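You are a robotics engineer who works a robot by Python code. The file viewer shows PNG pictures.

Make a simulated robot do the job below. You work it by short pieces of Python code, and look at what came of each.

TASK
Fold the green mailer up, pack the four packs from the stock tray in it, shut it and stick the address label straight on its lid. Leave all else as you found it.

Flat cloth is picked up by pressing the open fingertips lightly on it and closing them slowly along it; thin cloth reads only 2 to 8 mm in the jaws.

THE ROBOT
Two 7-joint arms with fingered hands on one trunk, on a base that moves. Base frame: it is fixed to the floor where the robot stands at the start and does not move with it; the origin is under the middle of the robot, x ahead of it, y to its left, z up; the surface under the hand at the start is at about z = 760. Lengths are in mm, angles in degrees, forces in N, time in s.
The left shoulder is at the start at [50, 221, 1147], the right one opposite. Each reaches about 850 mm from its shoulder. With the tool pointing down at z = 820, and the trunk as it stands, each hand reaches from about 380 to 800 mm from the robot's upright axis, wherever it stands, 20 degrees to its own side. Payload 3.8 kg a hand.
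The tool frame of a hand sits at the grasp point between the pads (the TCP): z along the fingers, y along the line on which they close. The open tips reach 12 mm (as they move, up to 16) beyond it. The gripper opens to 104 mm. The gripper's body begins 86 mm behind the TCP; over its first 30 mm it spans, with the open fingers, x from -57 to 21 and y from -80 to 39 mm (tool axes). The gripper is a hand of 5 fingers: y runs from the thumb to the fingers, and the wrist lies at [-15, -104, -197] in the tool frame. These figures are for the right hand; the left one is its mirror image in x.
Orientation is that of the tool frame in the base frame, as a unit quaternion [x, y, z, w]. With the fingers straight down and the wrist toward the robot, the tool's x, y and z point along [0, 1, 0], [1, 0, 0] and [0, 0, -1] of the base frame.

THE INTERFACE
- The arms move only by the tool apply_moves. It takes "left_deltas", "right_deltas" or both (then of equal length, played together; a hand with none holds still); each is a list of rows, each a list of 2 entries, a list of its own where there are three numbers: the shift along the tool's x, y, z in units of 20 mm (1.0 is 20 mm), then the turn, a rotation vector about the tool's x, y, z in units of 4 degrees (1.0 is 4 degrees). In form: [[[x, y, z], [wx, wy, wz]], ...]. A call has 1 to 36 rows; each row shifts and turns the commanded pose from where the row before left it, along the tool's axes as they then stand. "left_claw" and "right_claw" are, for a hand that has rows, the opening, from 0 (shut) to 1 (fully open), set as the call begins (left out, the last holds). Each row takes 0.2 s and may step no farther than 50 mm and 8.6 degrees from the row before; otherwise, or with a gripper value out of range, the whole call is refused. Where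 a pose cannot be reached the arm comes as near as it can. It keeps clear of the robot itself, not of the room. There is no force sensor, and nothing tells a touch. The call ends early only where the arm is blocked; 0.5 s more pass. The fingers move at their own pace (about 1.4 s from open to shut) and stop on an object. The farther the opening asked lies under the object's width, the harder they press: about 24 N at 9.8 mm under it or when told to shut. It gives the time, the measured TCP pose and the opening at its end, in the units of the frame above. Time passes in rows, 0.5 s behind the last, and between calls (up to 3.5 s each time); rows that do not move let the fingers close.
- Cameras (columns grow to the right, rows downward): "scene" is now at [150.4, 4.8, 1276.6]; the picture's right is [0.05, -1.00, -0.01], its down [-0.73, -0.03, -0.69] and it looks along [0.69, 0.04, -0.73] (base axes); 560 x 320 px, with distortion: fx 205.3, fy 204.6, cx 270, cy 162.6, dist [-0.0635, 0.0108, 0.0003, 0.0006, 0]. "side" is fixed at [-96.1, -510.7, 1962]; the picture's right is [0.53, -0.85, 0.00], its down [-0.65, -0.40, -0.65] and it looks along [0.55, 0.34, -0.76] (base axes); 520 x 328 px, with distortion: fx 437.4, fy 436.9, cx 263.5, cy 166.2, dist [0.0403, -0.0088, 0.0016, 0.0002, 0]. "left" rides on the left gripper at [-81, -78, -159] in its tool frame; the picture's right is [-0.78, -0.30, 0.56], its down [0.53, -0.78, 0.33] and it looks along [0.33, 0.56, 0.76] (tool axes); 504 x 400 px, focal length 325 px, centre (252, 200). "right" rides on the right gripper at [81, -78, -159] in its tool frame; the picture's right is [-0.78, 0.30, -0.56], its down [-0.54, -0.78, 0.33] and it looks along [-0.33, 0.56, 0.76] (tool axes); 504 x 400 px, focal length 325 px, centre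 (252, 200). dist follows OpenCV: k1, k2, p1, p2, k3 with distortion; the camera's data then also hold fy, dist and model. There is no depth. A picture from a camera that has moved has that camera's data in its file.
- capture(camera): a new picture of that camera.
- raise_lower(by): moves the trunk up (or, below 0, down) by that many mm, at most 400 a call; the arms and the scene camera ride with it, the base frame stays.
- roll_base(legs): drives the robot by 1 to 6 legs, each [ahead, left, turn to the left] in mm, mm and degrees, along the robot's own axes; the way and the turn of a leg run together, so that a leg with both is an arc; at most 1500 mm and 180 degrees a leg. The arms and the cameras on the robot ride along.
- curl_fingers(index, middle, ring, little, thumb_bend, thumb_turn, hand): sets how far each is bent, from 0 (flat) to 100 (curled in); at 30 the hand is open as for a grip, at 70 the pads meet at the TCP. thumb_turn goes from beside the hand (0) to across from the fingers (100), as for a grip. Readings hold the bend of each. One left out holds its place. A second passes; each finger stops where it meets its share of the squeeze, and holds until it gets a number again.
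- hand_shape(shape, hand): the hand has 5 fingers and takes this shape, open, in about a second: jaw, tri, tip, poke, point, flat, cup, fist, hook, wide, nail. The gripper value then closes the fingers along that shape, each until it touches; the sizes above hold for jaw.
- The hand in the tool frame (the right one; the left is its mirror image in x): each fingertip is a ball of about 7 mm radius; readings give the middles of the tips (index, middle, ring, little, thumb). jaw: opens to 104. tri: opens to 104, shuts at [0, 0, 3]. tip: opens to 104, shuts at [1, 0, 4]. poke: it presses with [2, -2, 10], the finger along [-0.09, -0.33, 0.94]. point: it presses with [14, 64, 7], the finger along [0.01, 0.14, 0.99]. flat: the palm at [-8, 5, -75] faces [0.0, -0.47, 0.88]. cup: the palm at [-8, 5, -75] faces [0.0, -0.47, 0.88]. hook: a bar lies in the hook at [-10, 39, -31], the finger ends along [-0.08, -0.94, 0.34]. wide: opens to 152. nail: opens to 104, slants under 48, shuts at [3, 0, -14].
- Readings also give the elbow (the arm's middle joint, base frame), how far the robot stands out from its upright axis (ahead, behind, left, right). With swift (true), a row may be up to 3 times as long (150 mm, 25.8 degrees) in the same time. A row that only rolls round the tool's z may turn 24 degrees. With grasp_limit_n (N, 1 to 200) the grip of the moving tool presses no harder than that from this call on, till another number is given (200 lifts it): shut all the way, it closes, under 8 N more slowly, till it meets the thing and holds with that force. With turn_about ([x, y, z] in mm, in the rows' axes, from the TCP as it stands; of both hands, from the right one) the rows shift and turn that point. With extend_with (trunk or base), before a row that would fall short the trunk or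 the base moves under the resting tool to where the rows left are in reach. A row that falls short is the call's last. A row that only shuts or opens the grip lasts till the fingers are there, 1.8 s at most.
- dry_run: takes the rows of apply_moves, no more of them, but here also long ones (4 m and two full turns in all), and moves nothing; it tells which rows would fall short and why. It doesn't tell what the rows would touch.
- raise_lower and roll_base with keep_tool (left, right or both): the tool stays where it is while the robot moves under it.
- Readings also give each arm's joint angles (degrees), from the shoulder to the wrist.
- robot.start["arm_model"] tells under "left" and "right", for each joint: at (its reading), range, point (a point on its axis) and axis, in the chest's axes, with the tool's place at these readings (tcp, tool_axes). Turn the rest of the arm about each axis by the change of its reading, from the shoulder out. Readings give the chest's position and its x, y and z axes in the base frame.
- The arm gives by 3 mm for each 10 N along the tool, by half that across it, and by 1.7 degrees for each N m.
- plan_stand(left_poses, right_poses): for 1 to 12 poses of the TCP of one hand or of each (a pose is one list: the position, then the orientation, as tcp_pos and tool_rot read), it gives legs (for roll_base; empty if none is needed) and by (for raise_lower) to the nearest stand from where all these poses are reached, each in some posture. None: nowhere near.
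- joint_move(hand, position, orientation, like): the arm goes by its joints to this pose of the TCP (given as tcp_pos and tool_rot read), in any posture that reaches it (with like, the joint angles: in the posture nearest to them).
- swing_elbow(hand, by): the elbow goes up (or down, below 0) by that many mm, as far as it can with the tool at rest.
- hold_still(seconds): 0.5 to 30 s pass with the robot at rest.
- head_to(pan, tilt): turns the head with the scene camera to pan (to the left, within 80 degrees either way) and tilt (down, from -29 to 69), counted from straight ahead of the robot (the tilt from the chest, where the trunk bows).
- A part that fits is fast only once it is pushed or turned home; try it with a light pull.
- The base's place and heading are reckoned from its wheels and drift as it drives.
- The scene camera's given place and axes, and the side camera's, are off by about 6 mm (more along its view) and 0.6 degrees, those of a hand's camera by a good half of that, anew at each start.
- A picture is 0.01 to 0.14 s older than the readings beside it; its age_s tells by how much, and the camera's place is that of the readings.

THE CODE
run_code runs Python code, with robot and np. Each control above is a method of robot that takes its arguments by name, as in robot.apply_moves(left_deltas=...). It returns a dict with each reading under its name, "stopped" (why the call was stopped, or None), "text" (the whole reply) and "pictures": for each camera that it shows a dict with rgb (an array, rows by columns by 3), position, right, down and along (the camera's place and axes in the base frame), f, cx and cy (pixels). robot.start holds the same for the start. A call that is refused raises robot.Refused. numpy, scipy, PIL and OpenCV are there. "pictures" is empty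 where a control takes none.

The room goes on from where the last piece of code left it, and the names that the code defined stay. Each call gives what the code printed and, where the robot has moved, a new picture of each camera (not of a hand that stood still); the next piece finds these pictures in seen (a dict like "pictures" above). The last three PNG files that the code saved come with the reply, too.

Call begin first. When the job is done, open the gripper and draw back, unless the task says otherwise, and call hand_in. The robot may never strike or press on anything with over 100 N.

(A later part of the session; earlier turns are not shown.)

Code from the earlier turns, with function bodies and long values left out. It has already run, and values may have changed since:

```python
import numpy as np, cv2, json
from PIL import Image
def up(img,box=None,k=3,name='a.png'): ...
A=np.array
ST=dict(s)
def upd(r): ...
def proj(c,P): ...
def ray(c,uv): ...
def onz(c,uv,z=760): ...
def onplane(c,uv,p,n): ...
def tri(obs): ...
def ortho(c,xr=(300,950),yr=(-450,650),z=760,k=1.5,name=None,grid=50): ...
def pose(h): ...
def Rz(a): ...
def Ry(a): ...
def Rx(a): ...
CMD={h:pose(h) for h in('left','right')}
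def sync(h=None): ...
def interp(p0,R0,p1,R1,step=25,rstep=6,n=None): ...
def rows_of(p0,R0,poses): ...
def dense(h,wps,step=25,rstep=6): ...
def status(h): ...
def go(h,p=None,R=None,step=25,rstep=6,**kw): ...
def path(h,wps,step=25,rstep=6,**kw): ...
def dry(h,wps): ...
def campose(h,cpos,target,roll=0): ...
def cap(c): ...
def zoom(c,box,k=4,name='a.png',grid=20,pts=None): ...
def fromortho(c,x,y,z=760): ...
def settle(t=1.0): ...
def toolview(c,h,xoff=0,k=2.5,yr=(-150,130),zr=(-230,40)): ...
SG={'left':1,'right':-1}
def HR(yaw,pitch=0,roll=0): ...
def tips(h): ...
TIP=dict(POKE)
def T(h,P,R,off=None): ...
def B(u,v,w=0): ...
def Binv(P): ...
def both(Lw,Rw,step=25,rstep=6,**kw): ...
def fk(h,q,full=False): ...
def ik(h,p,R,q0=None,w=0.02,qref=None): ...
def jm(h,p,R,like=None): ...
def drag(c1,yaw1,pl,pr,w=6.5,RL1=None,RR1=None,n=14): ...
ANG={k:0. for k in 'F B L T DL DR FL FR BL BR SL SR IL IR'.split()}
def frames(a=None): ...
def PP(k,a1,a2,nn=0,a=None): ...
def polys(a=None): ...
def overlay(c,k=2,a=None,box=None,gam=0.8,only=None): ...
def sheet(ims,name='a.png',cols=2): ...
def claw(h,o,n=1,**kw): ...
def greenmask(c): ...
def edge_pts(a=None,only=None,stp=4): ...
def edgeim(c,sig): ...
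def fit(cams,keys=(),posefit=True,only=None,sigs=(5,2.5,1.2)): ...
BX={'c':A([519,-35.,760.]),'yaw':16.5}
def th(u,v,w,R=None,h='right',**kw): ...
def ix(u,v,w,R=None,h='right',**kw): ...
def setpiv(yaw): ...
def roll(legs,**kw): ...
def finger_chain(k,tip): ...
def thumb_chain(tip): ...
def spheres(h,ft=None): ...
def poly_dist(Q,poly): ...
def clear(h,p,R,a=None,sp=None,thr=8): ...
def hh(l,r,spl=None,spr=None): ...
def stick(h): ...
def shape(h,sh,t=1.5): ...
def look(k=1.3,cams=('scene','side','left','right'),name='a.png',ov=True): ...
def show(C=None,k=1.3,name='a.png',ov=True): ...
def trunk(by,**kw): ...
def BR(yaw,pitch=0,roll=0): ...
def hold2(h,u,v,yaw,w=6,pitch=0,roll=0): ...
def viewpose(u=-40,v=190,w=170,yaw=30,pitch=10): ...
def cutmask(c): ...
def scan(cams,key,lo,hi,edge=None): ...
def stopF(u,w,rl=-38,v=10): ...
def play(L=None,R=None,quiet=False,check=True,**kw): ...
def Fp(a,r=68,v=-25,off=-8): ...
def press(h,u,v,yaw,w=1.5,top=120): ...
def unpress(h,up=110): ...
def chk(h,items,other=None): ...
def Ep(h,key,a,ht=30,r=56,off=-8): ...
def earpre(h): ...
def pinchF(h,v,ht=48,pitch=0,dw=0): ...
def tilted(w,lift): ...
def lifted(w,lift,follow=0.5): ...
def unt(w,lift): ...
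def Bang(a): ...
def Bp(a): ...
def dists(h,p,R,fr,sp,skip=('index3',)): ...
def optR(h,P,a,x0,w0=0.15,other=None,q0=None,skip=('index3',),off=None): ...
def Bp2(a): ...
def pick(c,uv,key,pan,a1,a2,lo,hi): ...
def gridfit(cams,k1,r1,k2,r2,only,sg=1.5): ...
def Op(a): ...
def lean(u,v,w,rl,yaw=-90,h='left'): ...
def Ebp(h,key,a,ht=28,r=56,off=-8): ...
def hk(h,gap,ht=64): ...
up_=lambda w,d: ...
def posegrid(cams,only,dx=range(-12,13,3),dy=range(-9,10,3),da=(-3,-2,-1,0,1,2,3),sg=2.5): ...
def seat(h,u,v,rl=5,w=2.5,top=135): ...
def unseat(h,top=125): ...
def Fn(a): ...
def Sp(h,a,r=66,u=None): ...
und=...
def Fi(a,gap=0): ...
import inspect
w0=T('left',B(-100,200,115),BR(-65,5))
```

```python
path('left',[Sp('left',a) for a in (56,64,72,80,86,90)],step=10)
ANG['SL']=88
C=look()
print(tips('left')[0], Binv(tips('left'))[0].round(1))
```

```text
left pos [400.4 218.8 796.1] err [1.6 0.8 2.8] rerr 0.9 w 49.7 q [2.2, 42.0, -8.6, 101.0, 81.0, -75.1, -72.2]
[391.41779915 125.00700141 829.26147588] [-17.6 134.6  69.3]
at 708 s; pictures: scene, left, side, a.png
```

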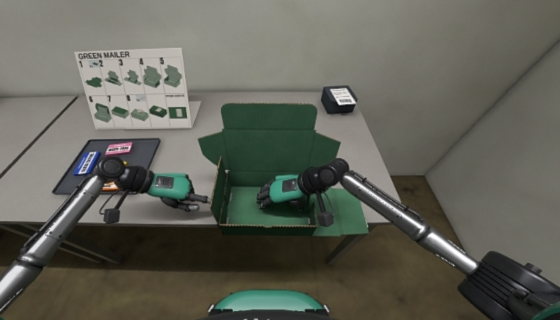

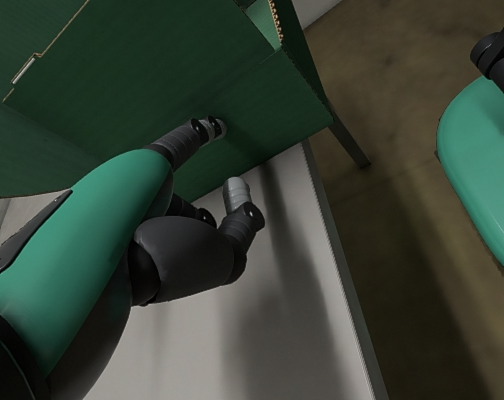

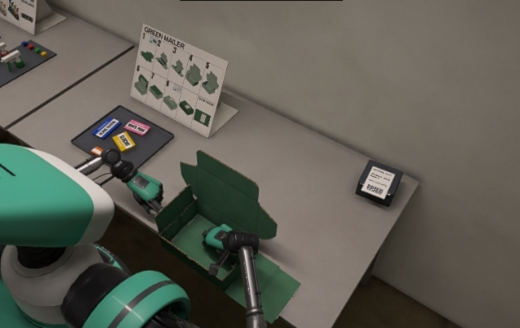

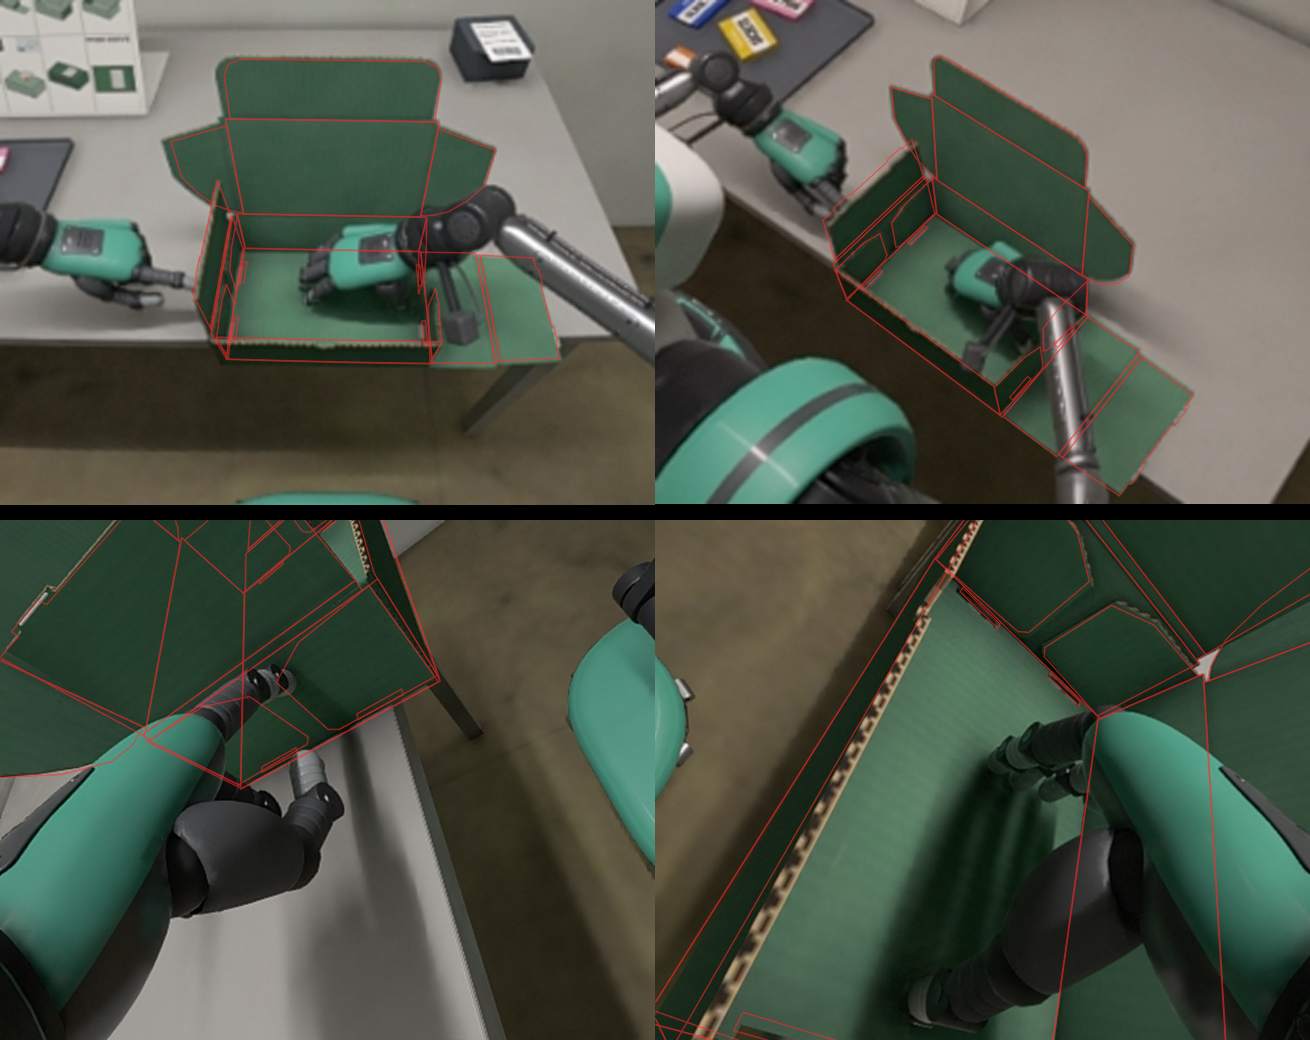

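```python
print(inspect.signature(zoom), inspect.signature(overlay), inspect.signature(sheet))
c=C['right']
sheet([overlay(c,4,box=(190,0,504,220),only=['none'])],'a.png') if False else None
im=Image.fromarray(np.clip((c['rgb'][0:220,190:504]/255.)**0.6*255,0,255).astype('uint8')).resize((314*4,220*4),Image.BICUBIC); im.save('b.png')
c=C['left']
im=Image.fromarray(np.clip((c['rgb'][0:220,100:400]/255.)**0.6*255,0,255).astype('uint8')).resize((300*4,220*4),Image.BICUBIC); im.save('c.png')
```

```text
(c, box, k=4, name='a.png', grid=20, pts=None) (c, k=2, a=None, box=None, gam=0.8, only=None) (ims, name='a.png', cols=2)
at 708 s; pictures: b.png, c.png
```

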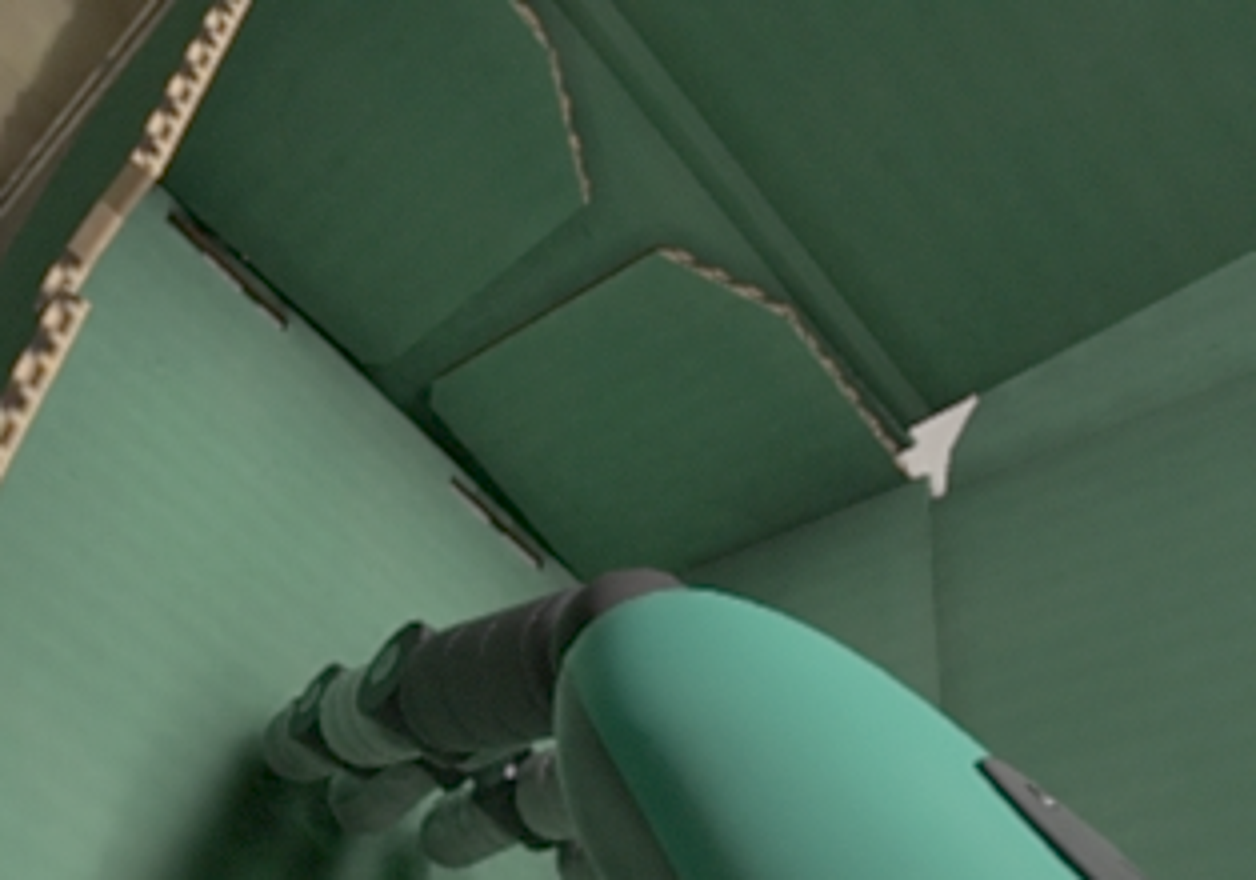

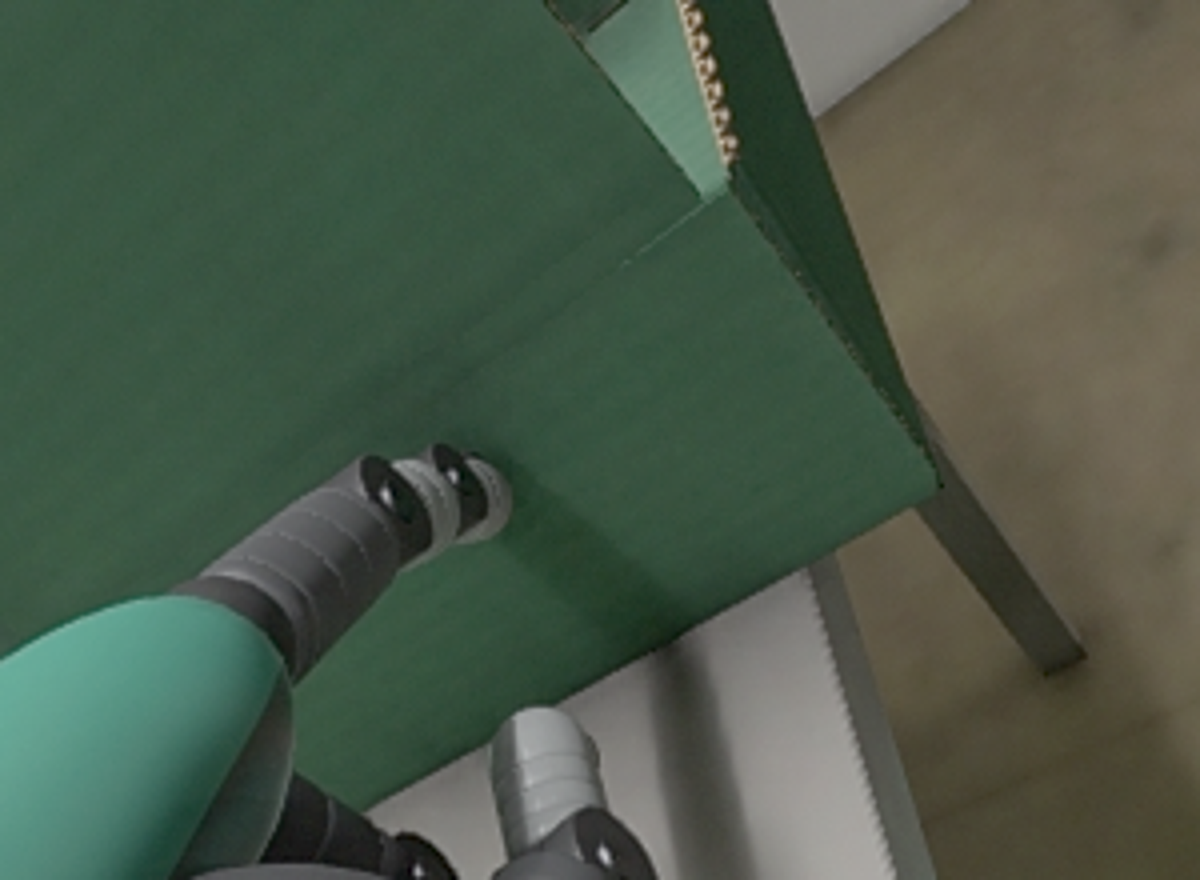

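```python
def Ip(h,a,r=48,u=-5,gap=0,S=90):
    sd=SG[h]; k='IL' if sd>0 else 'IR'; ks='SL' if sd>0 else 'SR'
    return T(h,PP(k,u,r,-8-gap,{k:a,ks:S}),BR(-sd*85,np.interp(a,[0,45,90,140],[5,0,-15,-42])))
chk('left',[(str(a),Ip('left',a),{'SL':90,'IL':a}) for a in (0,30,60,90,110,125,140)])
print(dry('left',[Ip('left',0,gap=8)]+[Ip('left',a) for a in (0,15,30,45,60,75,90,110,125,140)]))
```

```text
0 {'IL': ('index3', -0.7)} (128, 'index3', 'little1')  [ 10  43  -8 103  83 -85 -69] 
30 {'IL': ('index3', -1.2)} (106, 'index3', 'little1')  [ 13  42 -13 107  79 -85 -63] 
60 {'IL': ('index3', -1.3)} (83, 'index3', 'little1')  [ 17  40 -19 109  71 -87 -56] 
90 {'IL': ('index3', -1.3)} (65, 'index3', 'index1')  [ 22  38 -27 110  60 -91 -49] 
110 {'IL': ('index3', -1.2)} (60, 'index3', 'index1')  [ 28  35 -34 109  52 -98 -44] 
125 {'IL': ('index3', -1.0)} (59, 'index3', 'index1')  [  35   35  -44  108   49 -101  -38] 
140 {'SL': ('thumb3', 5.9), 'PL': ('thumb3', 5.9), 'IL': ('index3', -0.9)} (63, 'index3', 'index2') {'floor': ('index3', -6.3), 'table': ('index3', -4.3)} [  45   36  -58  105   51 -102  -32] 
every row is in reach
left fingertips at the last pose, as now bent (base frame): [[405.0, 71.0, 810.0], [423.0, 126.0, 904.0], [438.0, 127.0, 907.0], [450.0, 124.0, 911.0], [395.0, 119.0, 855.0]]
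{'stopped': None, 'text': 'every row is in reach\nleft fingertips at the last pose, as now bent (base frame): [[405.0, 71.0, 810.0], [423.0, 126.0, 904.0], [438.0, 127.0, 907.0], [450.0, 124.0, 911.0], [395.0, 119.0, 855.0]]', 'every row is in reach': '', 'left fingertips at the last pose, as now bent (base frame)': [[405.0, 71.0, 810.0], [423.0, 126.0, 904.0], [438.0, 127.0, 907.0], [450.0, 124.0, 911.0], [395.0, 119.0, 855.0]], 'pictures': {}}
at 710 s; pictures: scene, left, side
```

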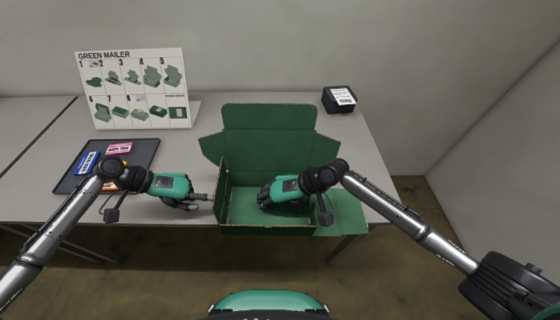

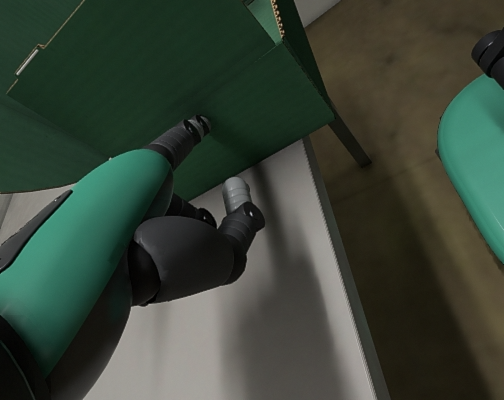

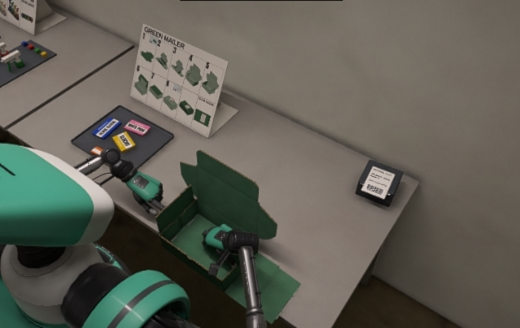

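```python
p,R=CMD['left']
path('left',[(p+Rz(BX['yaw']).apply([0,8,0]),R),Ip('left',0,gap=14),Ip('left',0)]+[Ip('left',a) for a in (15,30,45,60)],step=10)
ANG['SL']=90; ANG['IL']=55
C=look(); print(Binv(tips('left'))[0].round(1))
```

```text
left pos [413.8 171.4 861.1] err [ 1.3 -1.   2.8] rerr 0.3 w 57.6 q [17.9, 41.8, -20.3, 108.8, 72.1, -85.4, -55.7]
[ -1.3  76.8 126.1]
at 717 s; pictures: scene, left, side, a.png
```

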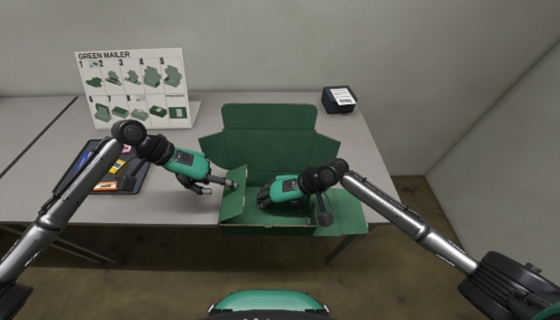

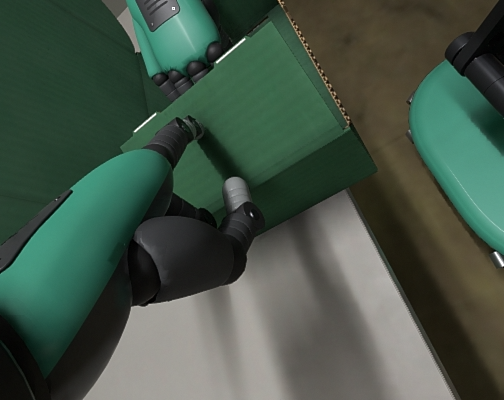

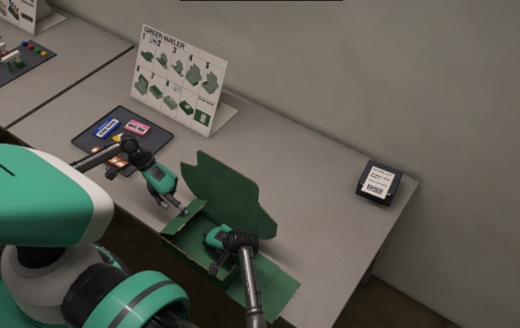

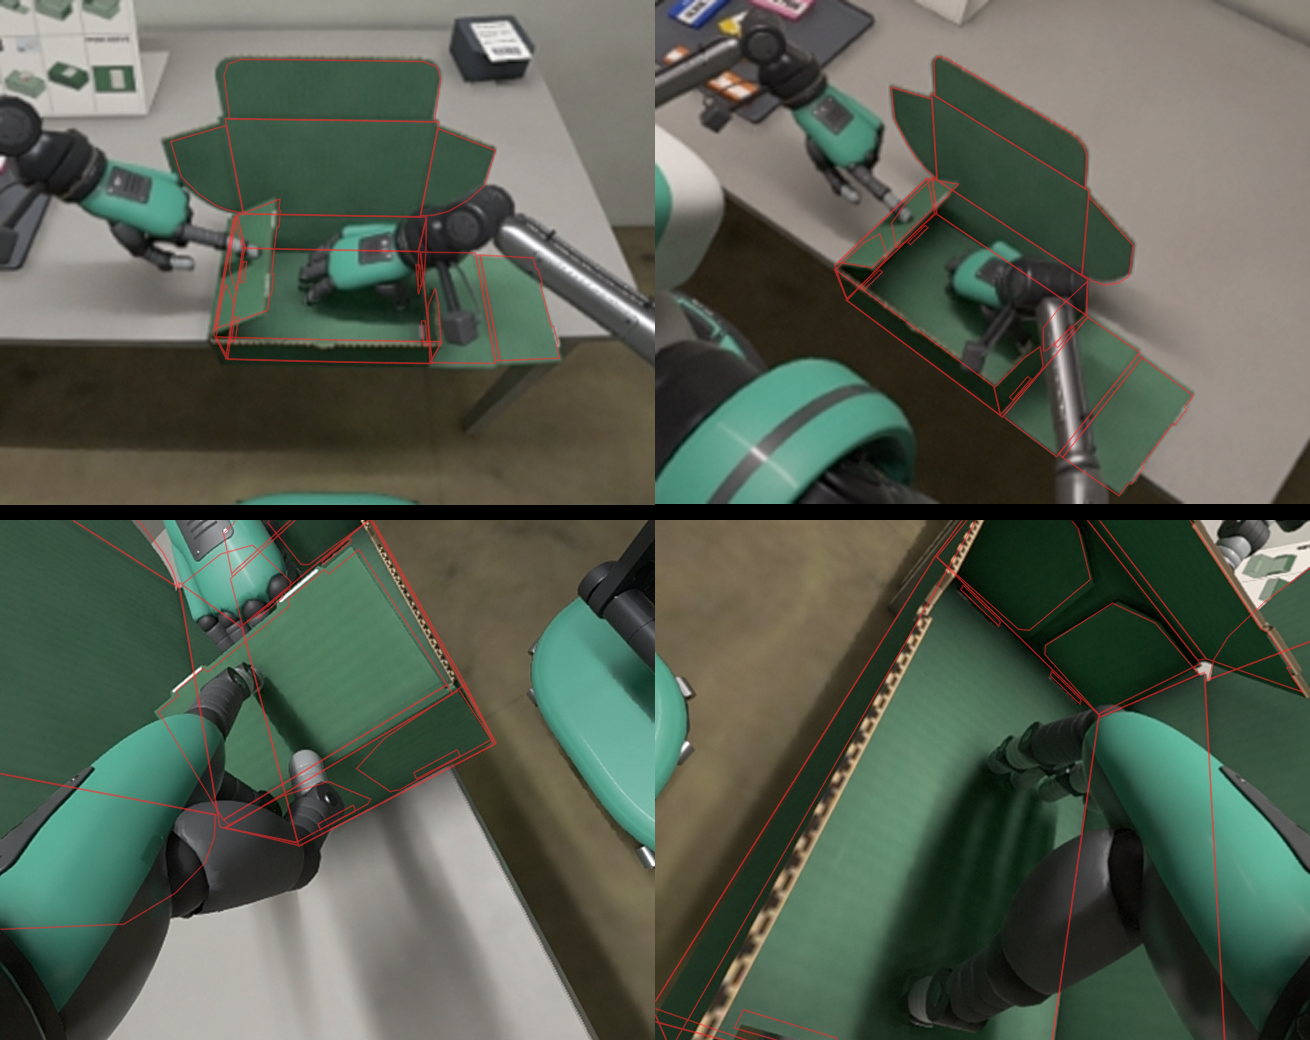

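```python
r=settle(1); print(r['text']); print(TIP)
```

```text
clock: 719.6
left_tcp_pos: [415.3, 171.0, 860.6]
left_tool_rot: [0.999, 0.001, 0.001, -0.039]
left_width: 48.2
left_shape: fingers
left_bend: [2.0, 100.0, 98.0, 99.0, 99.0, 87.0]
left_fingertips: [[-15.3, 93.7, -21.0], [10.2, -6.7, -58.0], [24.8, -10.0, -59.4], [37.2, -10.5, -64.7], [-17.9, 30.3, -25.9]]
left_joint angles: [17.8, 41.8, -20.2, 108.8, 72.2, -85.3, -55.6]
left_elbow: [144.9, 413.5, 1010.2]
right_tcp_pos: [395.2, -48.0, 771.6]
right_tool_rot: [0.069, 0.996, 0.007, 0.048]
right_width: 92.5
right_shape: jaw
right_bend: [31.0, 30.0, 30.0, 31.0, 38.0, 97.0]
right_fingertips: [[6.4, 58.4, 2.9], [-11.0, 59.5, 4.5], [-27.9, 59.3, 0.0], [-43.6, 56.6, -19.2], [1.0, -57.2, 0.7]]
right_joint angles: [24.9, 33.3, -47.7, 100.6, 61.6, -59.3, -49.5]
right_elbow: [119.7, -356.1, 988.7]
trunk travel left (down, up): [-295.0, 161.0]
robot x, y, heading: [5.9, 14.0, -4.0]
stands out: [462.0, 389.0, 487.0, 442.0]
chest position: [-5.8, 15.8, 1223.0]
chest axes: [[0.995, -0.0717, -0.0689], [0.0719, 0.9974, 0.0001], [0.0687, -0.005, 0.9976]]
head pan, tilt: [0.1, 47.9]
{'right': array([ 1.8, -0.7,  2.8]), 'left': array([-12.5,  95.2, -25.5])}
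at 720 s; pictures: scene, left, side
```

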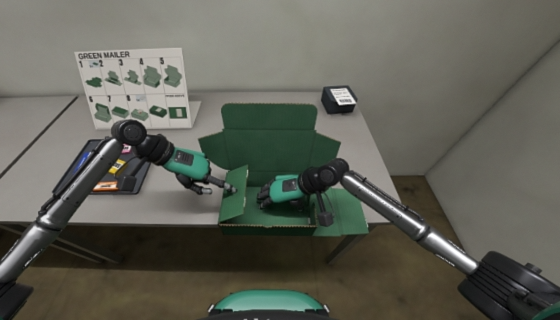

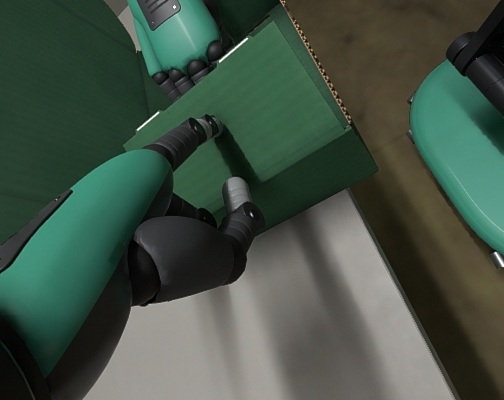

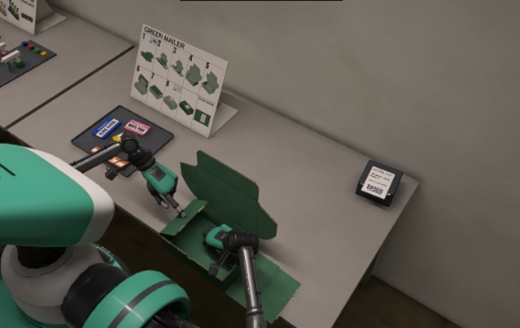

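```python
path('left',[Ip('left',a) for a in (75,90,100,110,118)],step=8)
ANG['IL']=115
C=look(); print(Binv(tips('left'))[0].round(1))
```

```text
left pos [413.9 159.1 855.3] err [ 2.4 -0.7  2.7] rerr 0.5 w 58.7 q [31.9, 35.4, -39.2, 108.3, 50.7, -99.8, -40.9]
[ 0.5 64.1 73.5]
at 724 s; pictures: scene, left, side, a.png
```

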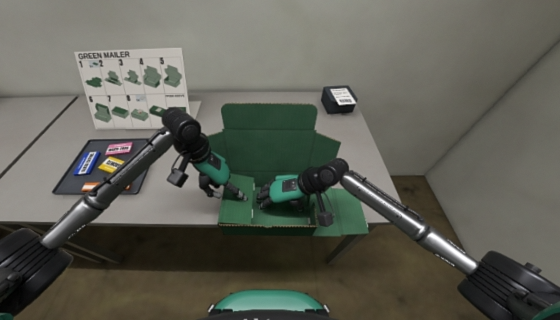

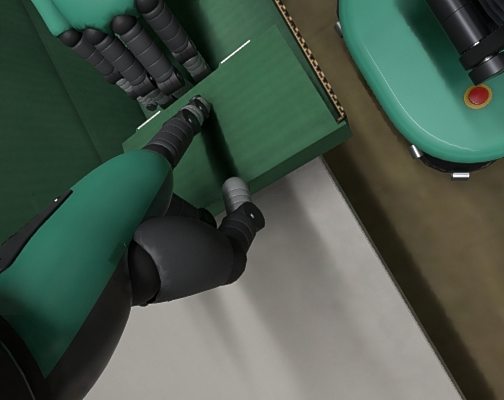

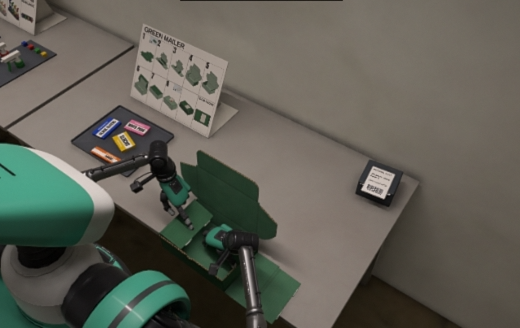

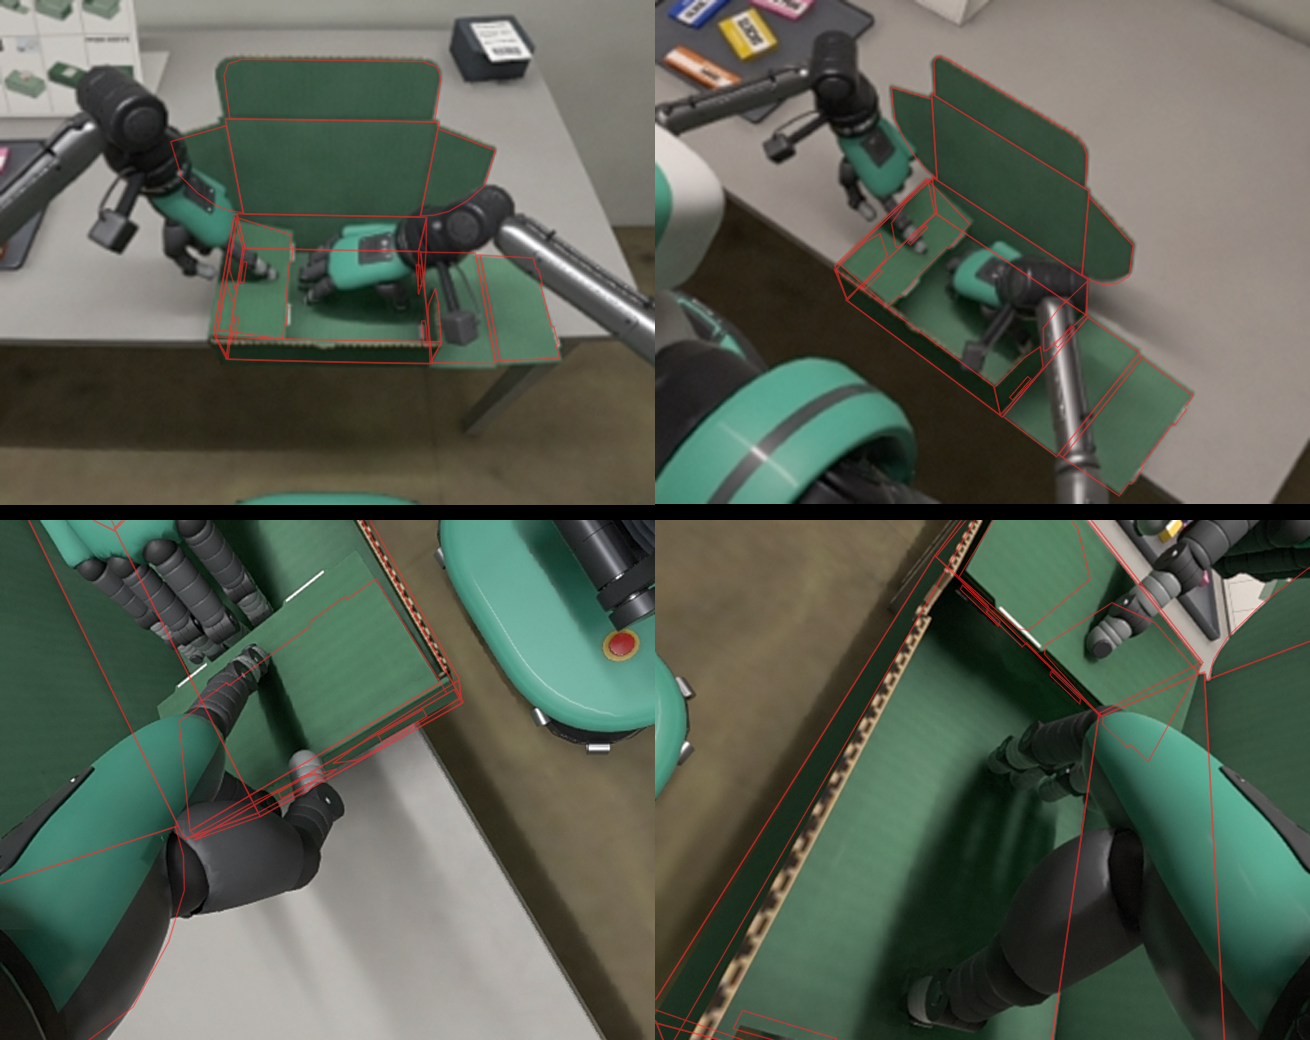

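```python
path('left',[Ip('left',a,r=44) for a in (126,134,140)],step=6)
settle(4)
ANG['IL']=130
C=look(); print(Binv(tips('left'))[[0,4]].round(1))
gridfit([C['left'],C['right']],'SL',range(70,96,1),'IL',range(100,160,2),only=['SL','IL','PL'])
show()
```

```text
left pos [413.  163.4 860.5] err [ 0.5 -0.2  3. ] rerr 0.5 w 58.7 q [38.5, 32.4, -47.9, 105.3, 44.8, -107.4, -37.0]
[[  4.   80.   56.1]
 [-13.8 133.7  99.4]]
[(np.float32(1.125), 90, 146), (np.float32(1.125), 90, 148), (np.float32(1.124), 90, 126)]
at 731 s; pictures: scene, left, side, a.png
```

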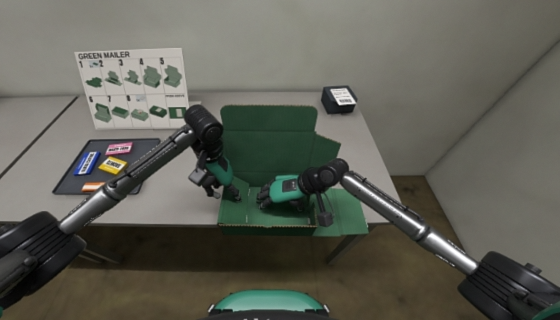

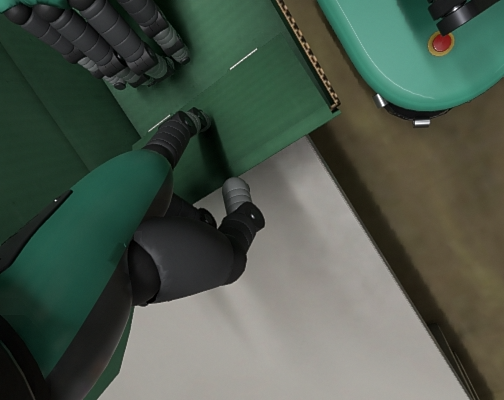

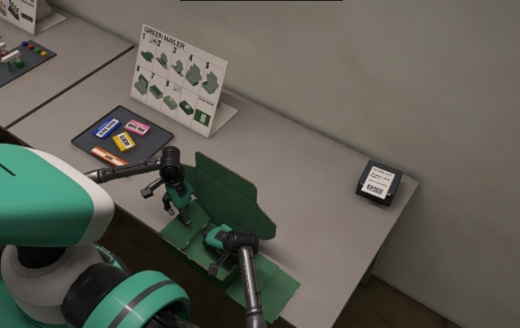

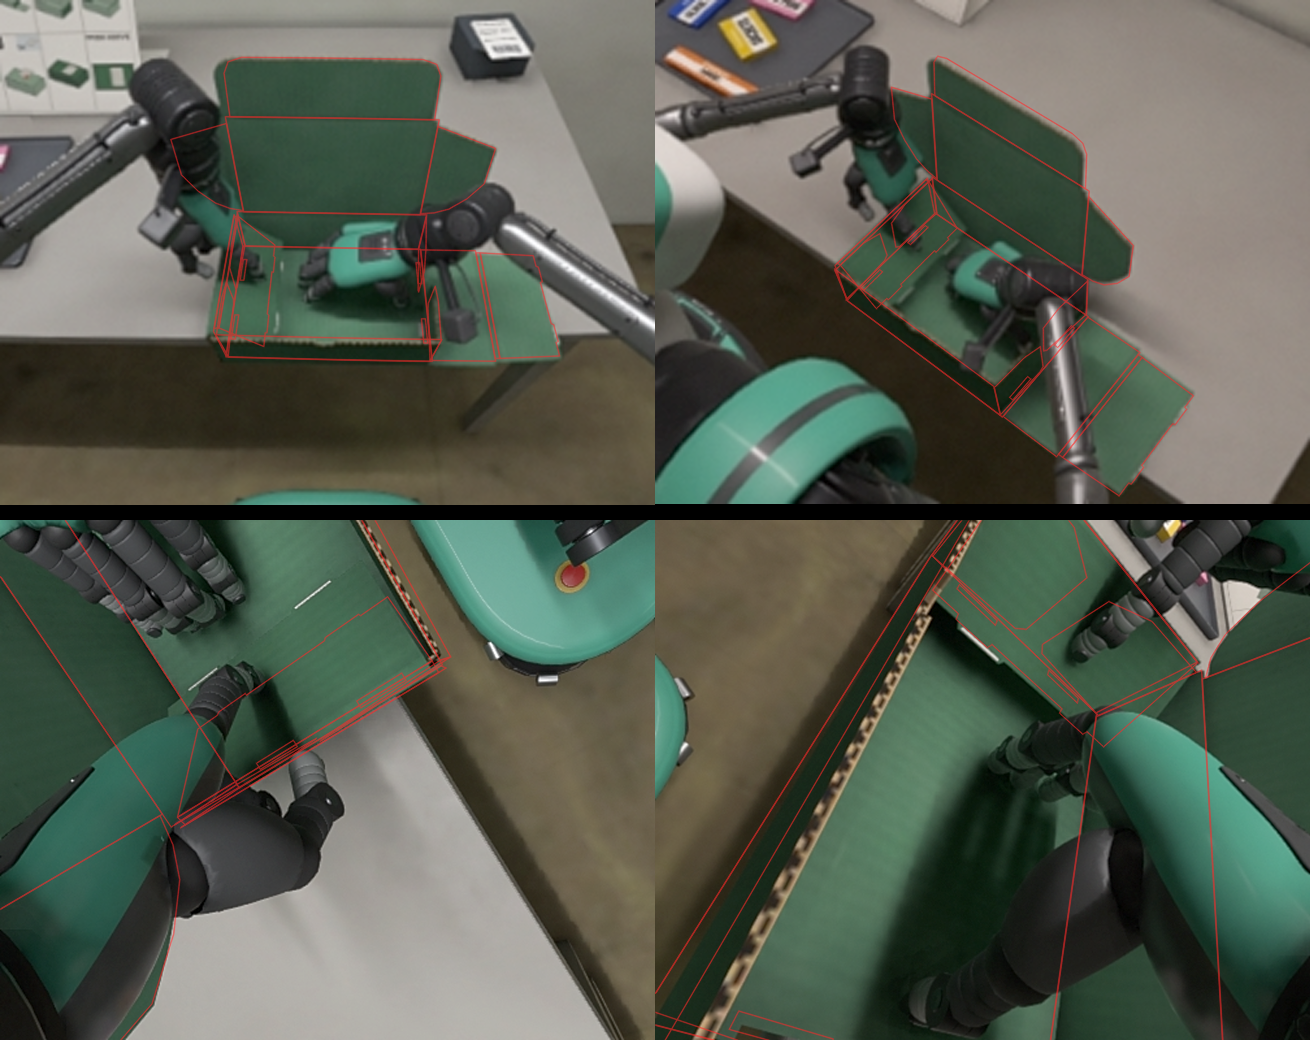

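```python
ANG['IL']=126
settle(3)
path('left',[Ip('left',a,r=46,u=-10) for a in (130,118,105,90,75)]+[T('left',B(-20,120,160),BR(-85,-5)),T('left',B(-25,135,215),BR(-85,-10))],step=10)
C=look()
gridfit([C['left'],C['right']],'SL',range(50,96,1),'IL',range(60,140,2),only=['SL','IL','PL'])
show()
```

```text
left pos [398.  222.6 968.6] err [ 0.9 -1.6  2.2] rerr 0.2 w 50.9 q [23.9, 54.4, -14.1, 118.6, 84.4, -94.9, -47.1]
[(np.float32(1.206), 69, 100), (np.float32(1.206), 71, 98), (np.float32(1.2), 70, 100)]
at 741 s; pictures: scene, left, side, a.png
```

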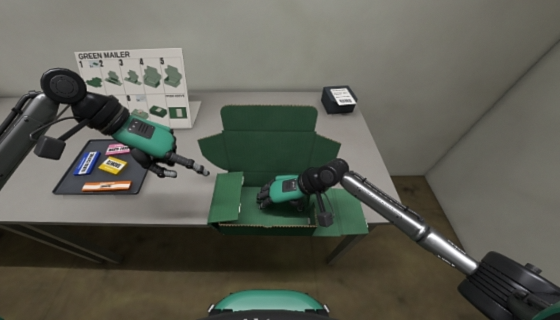

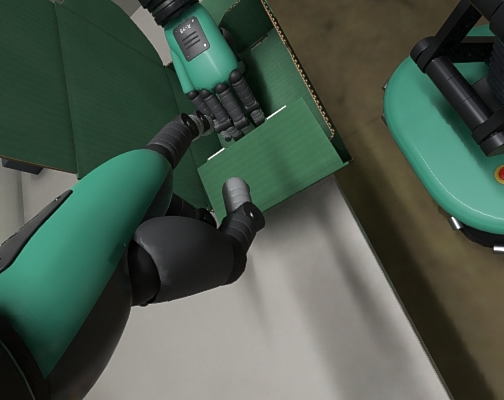

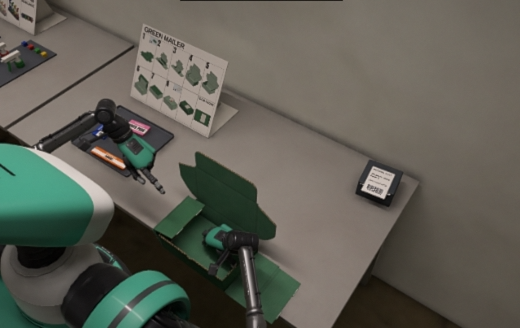

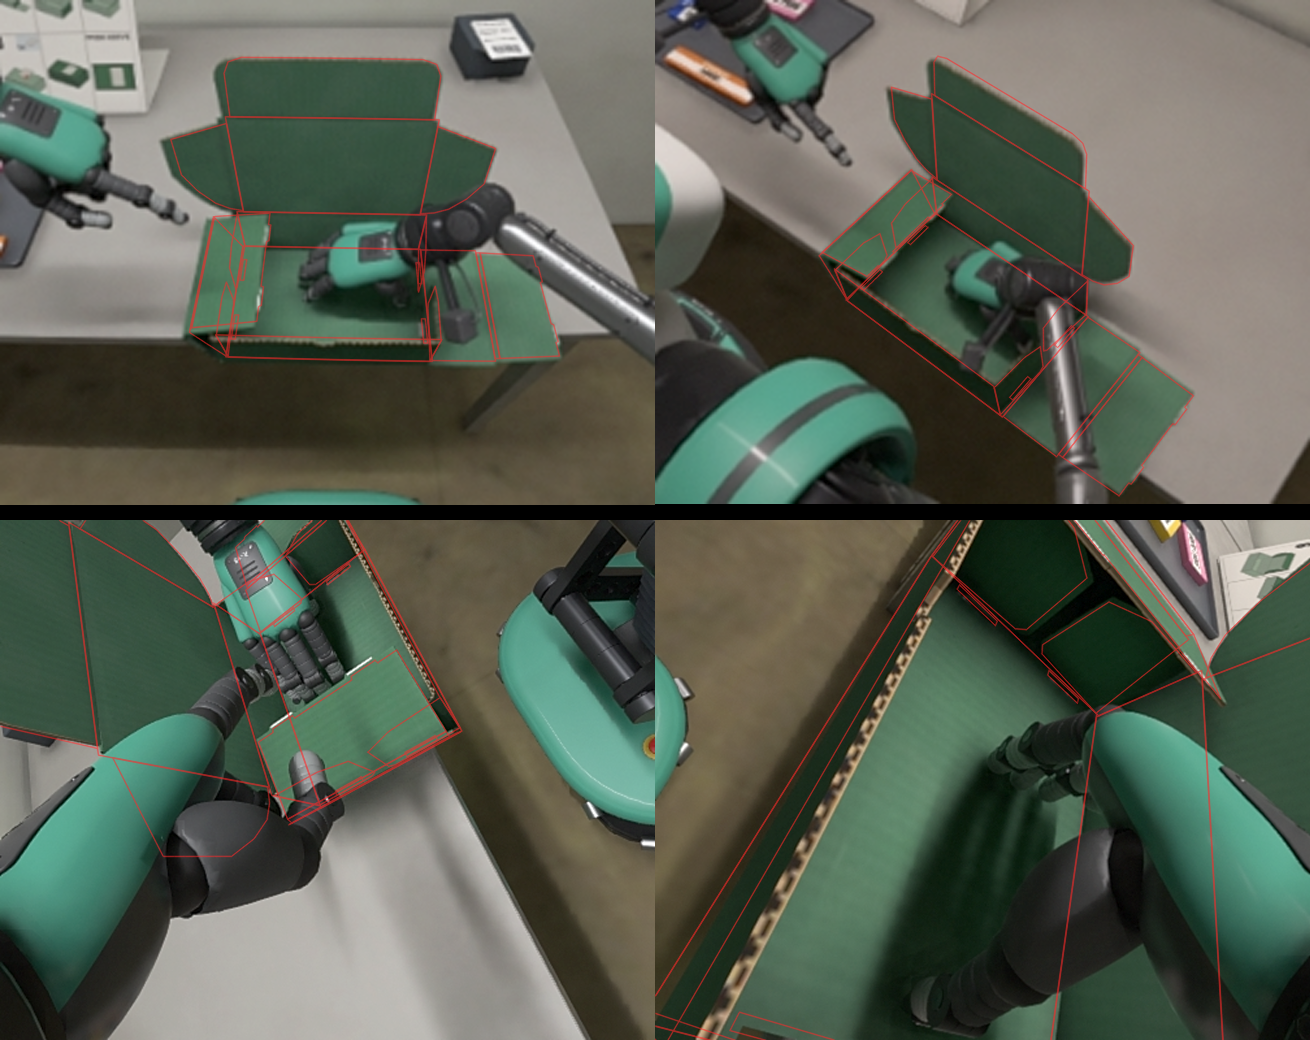

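```python
shape('left','jaw')
r=claw('left',60/104,n=3,grasp_limit_n=20); settle(1); print(ST['left_width'],ST['left_fingertips'])
def jawft(h,o):
    t=o/104; a=A([[6,7,4],[-11,7,4],[-27,8,0],[-42,10,-12],[0,-8,3.]]); b=A([[6,59,3],[-11,59,4],[-28,60,0],[-43,57,-19],[0,-60,2.]]); f=a+(b-a)*t
    if h=='left': f[:,0]*=-1
    return f
def rollp(h,S,I,ht,r=55,u=-15,gap=0):
    sd=SG[h]; s='L' if sd>0 else 'R'; a={'S'+s:S,'I'+s:I}
    f=PP('I'+s,u,r,-8-gap,a); t=PP('S'+s,u,ht,-9-gap,a); d=f-t; L=np.linalg.norm(d)
    R=BR(-sd*90,np.degrees(np.arcsin(d[2]/L)))
    return ((f+t)/2-R.apply([0,-0.5,3.5]),R),L-15,a
seq=[(69,100,62,58,5),(80,100,62,58,0),(90,100,60,57,0),(90,115,50,55,0),(90,130,40,55,0),(90,145,32,55,0),(90,160,27,55,0),(90,172,25,55,0),(90,180,24,55,0)]
for S,I,ht,r,g in seq:
    w,o,a=rollp('left',S,I,ht,r,gap=g); sp=spheres('left',jawft('left',o)); q,e=ik('left',*w)
    print(S,I,round(o),Binv(w[0]).round(),round(np.degrees(np.arcsin(w[1].apply([0,1,0])[2]))),clear('left',*w,a,sp),hh(w,CMD['right'],sp),q.round(),round(e,1))
```

```text
left jaw [[-5.8, 57.9, 3.2], [10.4, 59.3, 4.0], [27.5, 60.4, 0.1], [42.9, 56.9, -18.6], [0.6, -59.4, 2.5]]
59.9 [[-6.0, 37.3, 4.1], [11.5, 37.9, 4.3], [27.1, 37.3, 0.4], [43.1, 39.4, -12.1], [0.5, -36.8, 2.4]]
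69 100 66 [-15. 131.  82.] 37 {'SL': ('thumb3', 5.3), 'IL': ('middle3', 4.6)} (79, 'ring3', 'little1') [  7.  28.  -7.  90. 103. -85. -89.] 0.0
80 100 59 [-15. 113.  79.] 24 {'SL': ('thumb3', 0.3), 'PL': ('thumb3', 7.0), 'IL': ('middle3', -0.5)} (58, 'ring3', 'little1') [  9.  33. -15.  99.  93. -78. -78.] 0.0
90 100 59 [-15. 100.  75.] 16 {'FL': ('thumb3', 0.9), 'SL': ('thumb3', 0.3), 'IL': ('middle3', -0.5)} (43, 'ring3', 'little1') [ 13.  35. -21. 103.  85. -75. -70.] 0.0
90 115 54 [-15. 102.  62.] 13 {'FL': ('thumb3', 0.9), 'SL': ('thumb3', 0.2), 'IL': ('middle3', -0.4)} (38, 'little2', 'little1') [ 13.  35. -23. 102.  82. -75. -69.] 0.0
90 130 48 [-15. 105.  50.] 11 {'FL': ('thumb3', 0.8), 'SL': ('thumb3', 0.2), 'IL': ('middle3', -0.3)} (34, 'little2', 'little1') [ 14.  36. -25. 102.  80. -74. -69.] 0.0
90 145 38 [-15. 109.  40.] 8 {'FL': ('thumb3', 0.8), 'SL': ('thumb3', 0.1), 'IL': ('middle3', -0.2)} (37, 'little2', 'little1') [ 14.  36. -26. 101.  78. -74. -68.] 0.0
90 160 26 [-15. 115.  33.] 5 {'FL': ('thumb3', 0.7), 'SL': ('thumb3', 0.1), 'IL': ('middle3', -0.1)} (40, 'little1', 'little1') [ 15.  36. -28. 101.  75. -74. -66.] 0.0
90 172 16 [-15. 120.  30.] 1 {'FL': ('thumb3', 0.7), 'SL': ('thumb3', 0.0), 'IL': ('middle3', -0.1)} (43, 'little1', 'little1') [ 17.  37. -30. 102.  71. -75. -63.] 0.0
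90 180 8 [-15. 123.  28.] -2 {'FL': ('thumb3', 0.7), 'BL': ('ring3', 5.3), 'SL': ('thumb3', -0.0), 'PL': ('thumb1', 7.7), 'IL': ('middle3', -0.0)} (48, 'little1', 'little1') [ 17.  37. -31. 102.  69. -76. -62.] 0.0
at 748 s; pictures: scene, left, side
```

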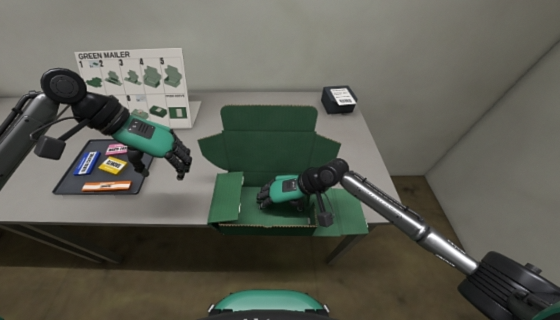

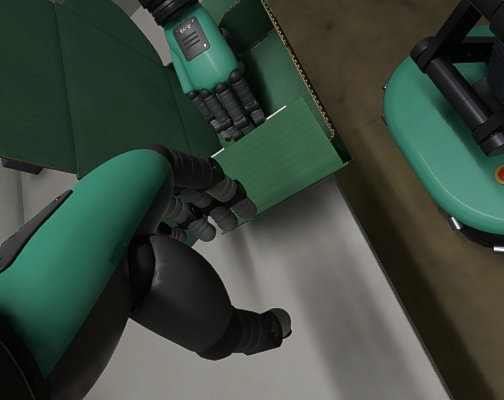

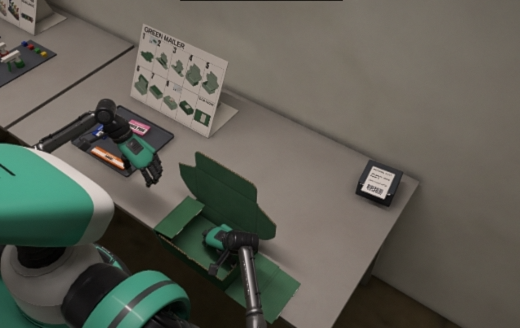

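```python
def rollstep(h,S,I,ht,r=55,gap=0,do=0,step=8):
    w,o,a=rollp(h,S,I,ht,r,gap=gap); go(h,*w,step=step,quiet=True,**{h+'_claw':float(np.clip((o+do)/104,0,1))}); 
    print(S,I,'o',round(o+do),'->',ST[h+'_width'],Binv(tips(h))[[0,1,4]].round().tolist())
w,o,a=rollp('left',69,100,62,58,gap=5)
path('left',[up_(w,60),w],step=15,left_claw=o/104)
for S,I,ht,r,g in seq[1:5]: rollstep('left',S,I,ht,r,g)
ANG['SL']=90;ANG['IL']=128
C=look()
```

```text
left pos [396.1 119.5 845. ] err [ 2.4 -1.9  3.4] rerr 0.3 w 66.3 q [7.5, 30.4, -9.2, 89.7, 105.2, -83.1, -89.7]
80 100 o 59 -> 60.0 [[-20.0, 76.0, 92.0], [-2.0, 75.0, 91.0], [-13.0, 144.0, 62.0]]
90 100 o 59 -> 60.0 [[-19.0, 64.0, 83.0], [-1.0, 63.0, 82.0], [-12.0, 136.0, 63.0]]
90 115 o 54 -> 43.5 [[-19.0, 81.0, 69.0], [-2.0, 77.0, 72.0], [-13.0, 132.0, 59.0]]
90 130 o 48 -> 45.0 [[-20.0, 74.0, 56.0], [-3.0, 73.0, 57.0], [-14.0, 131.0, 47.0]]
at 758 s; pictures: scene, left, side, a.png
```

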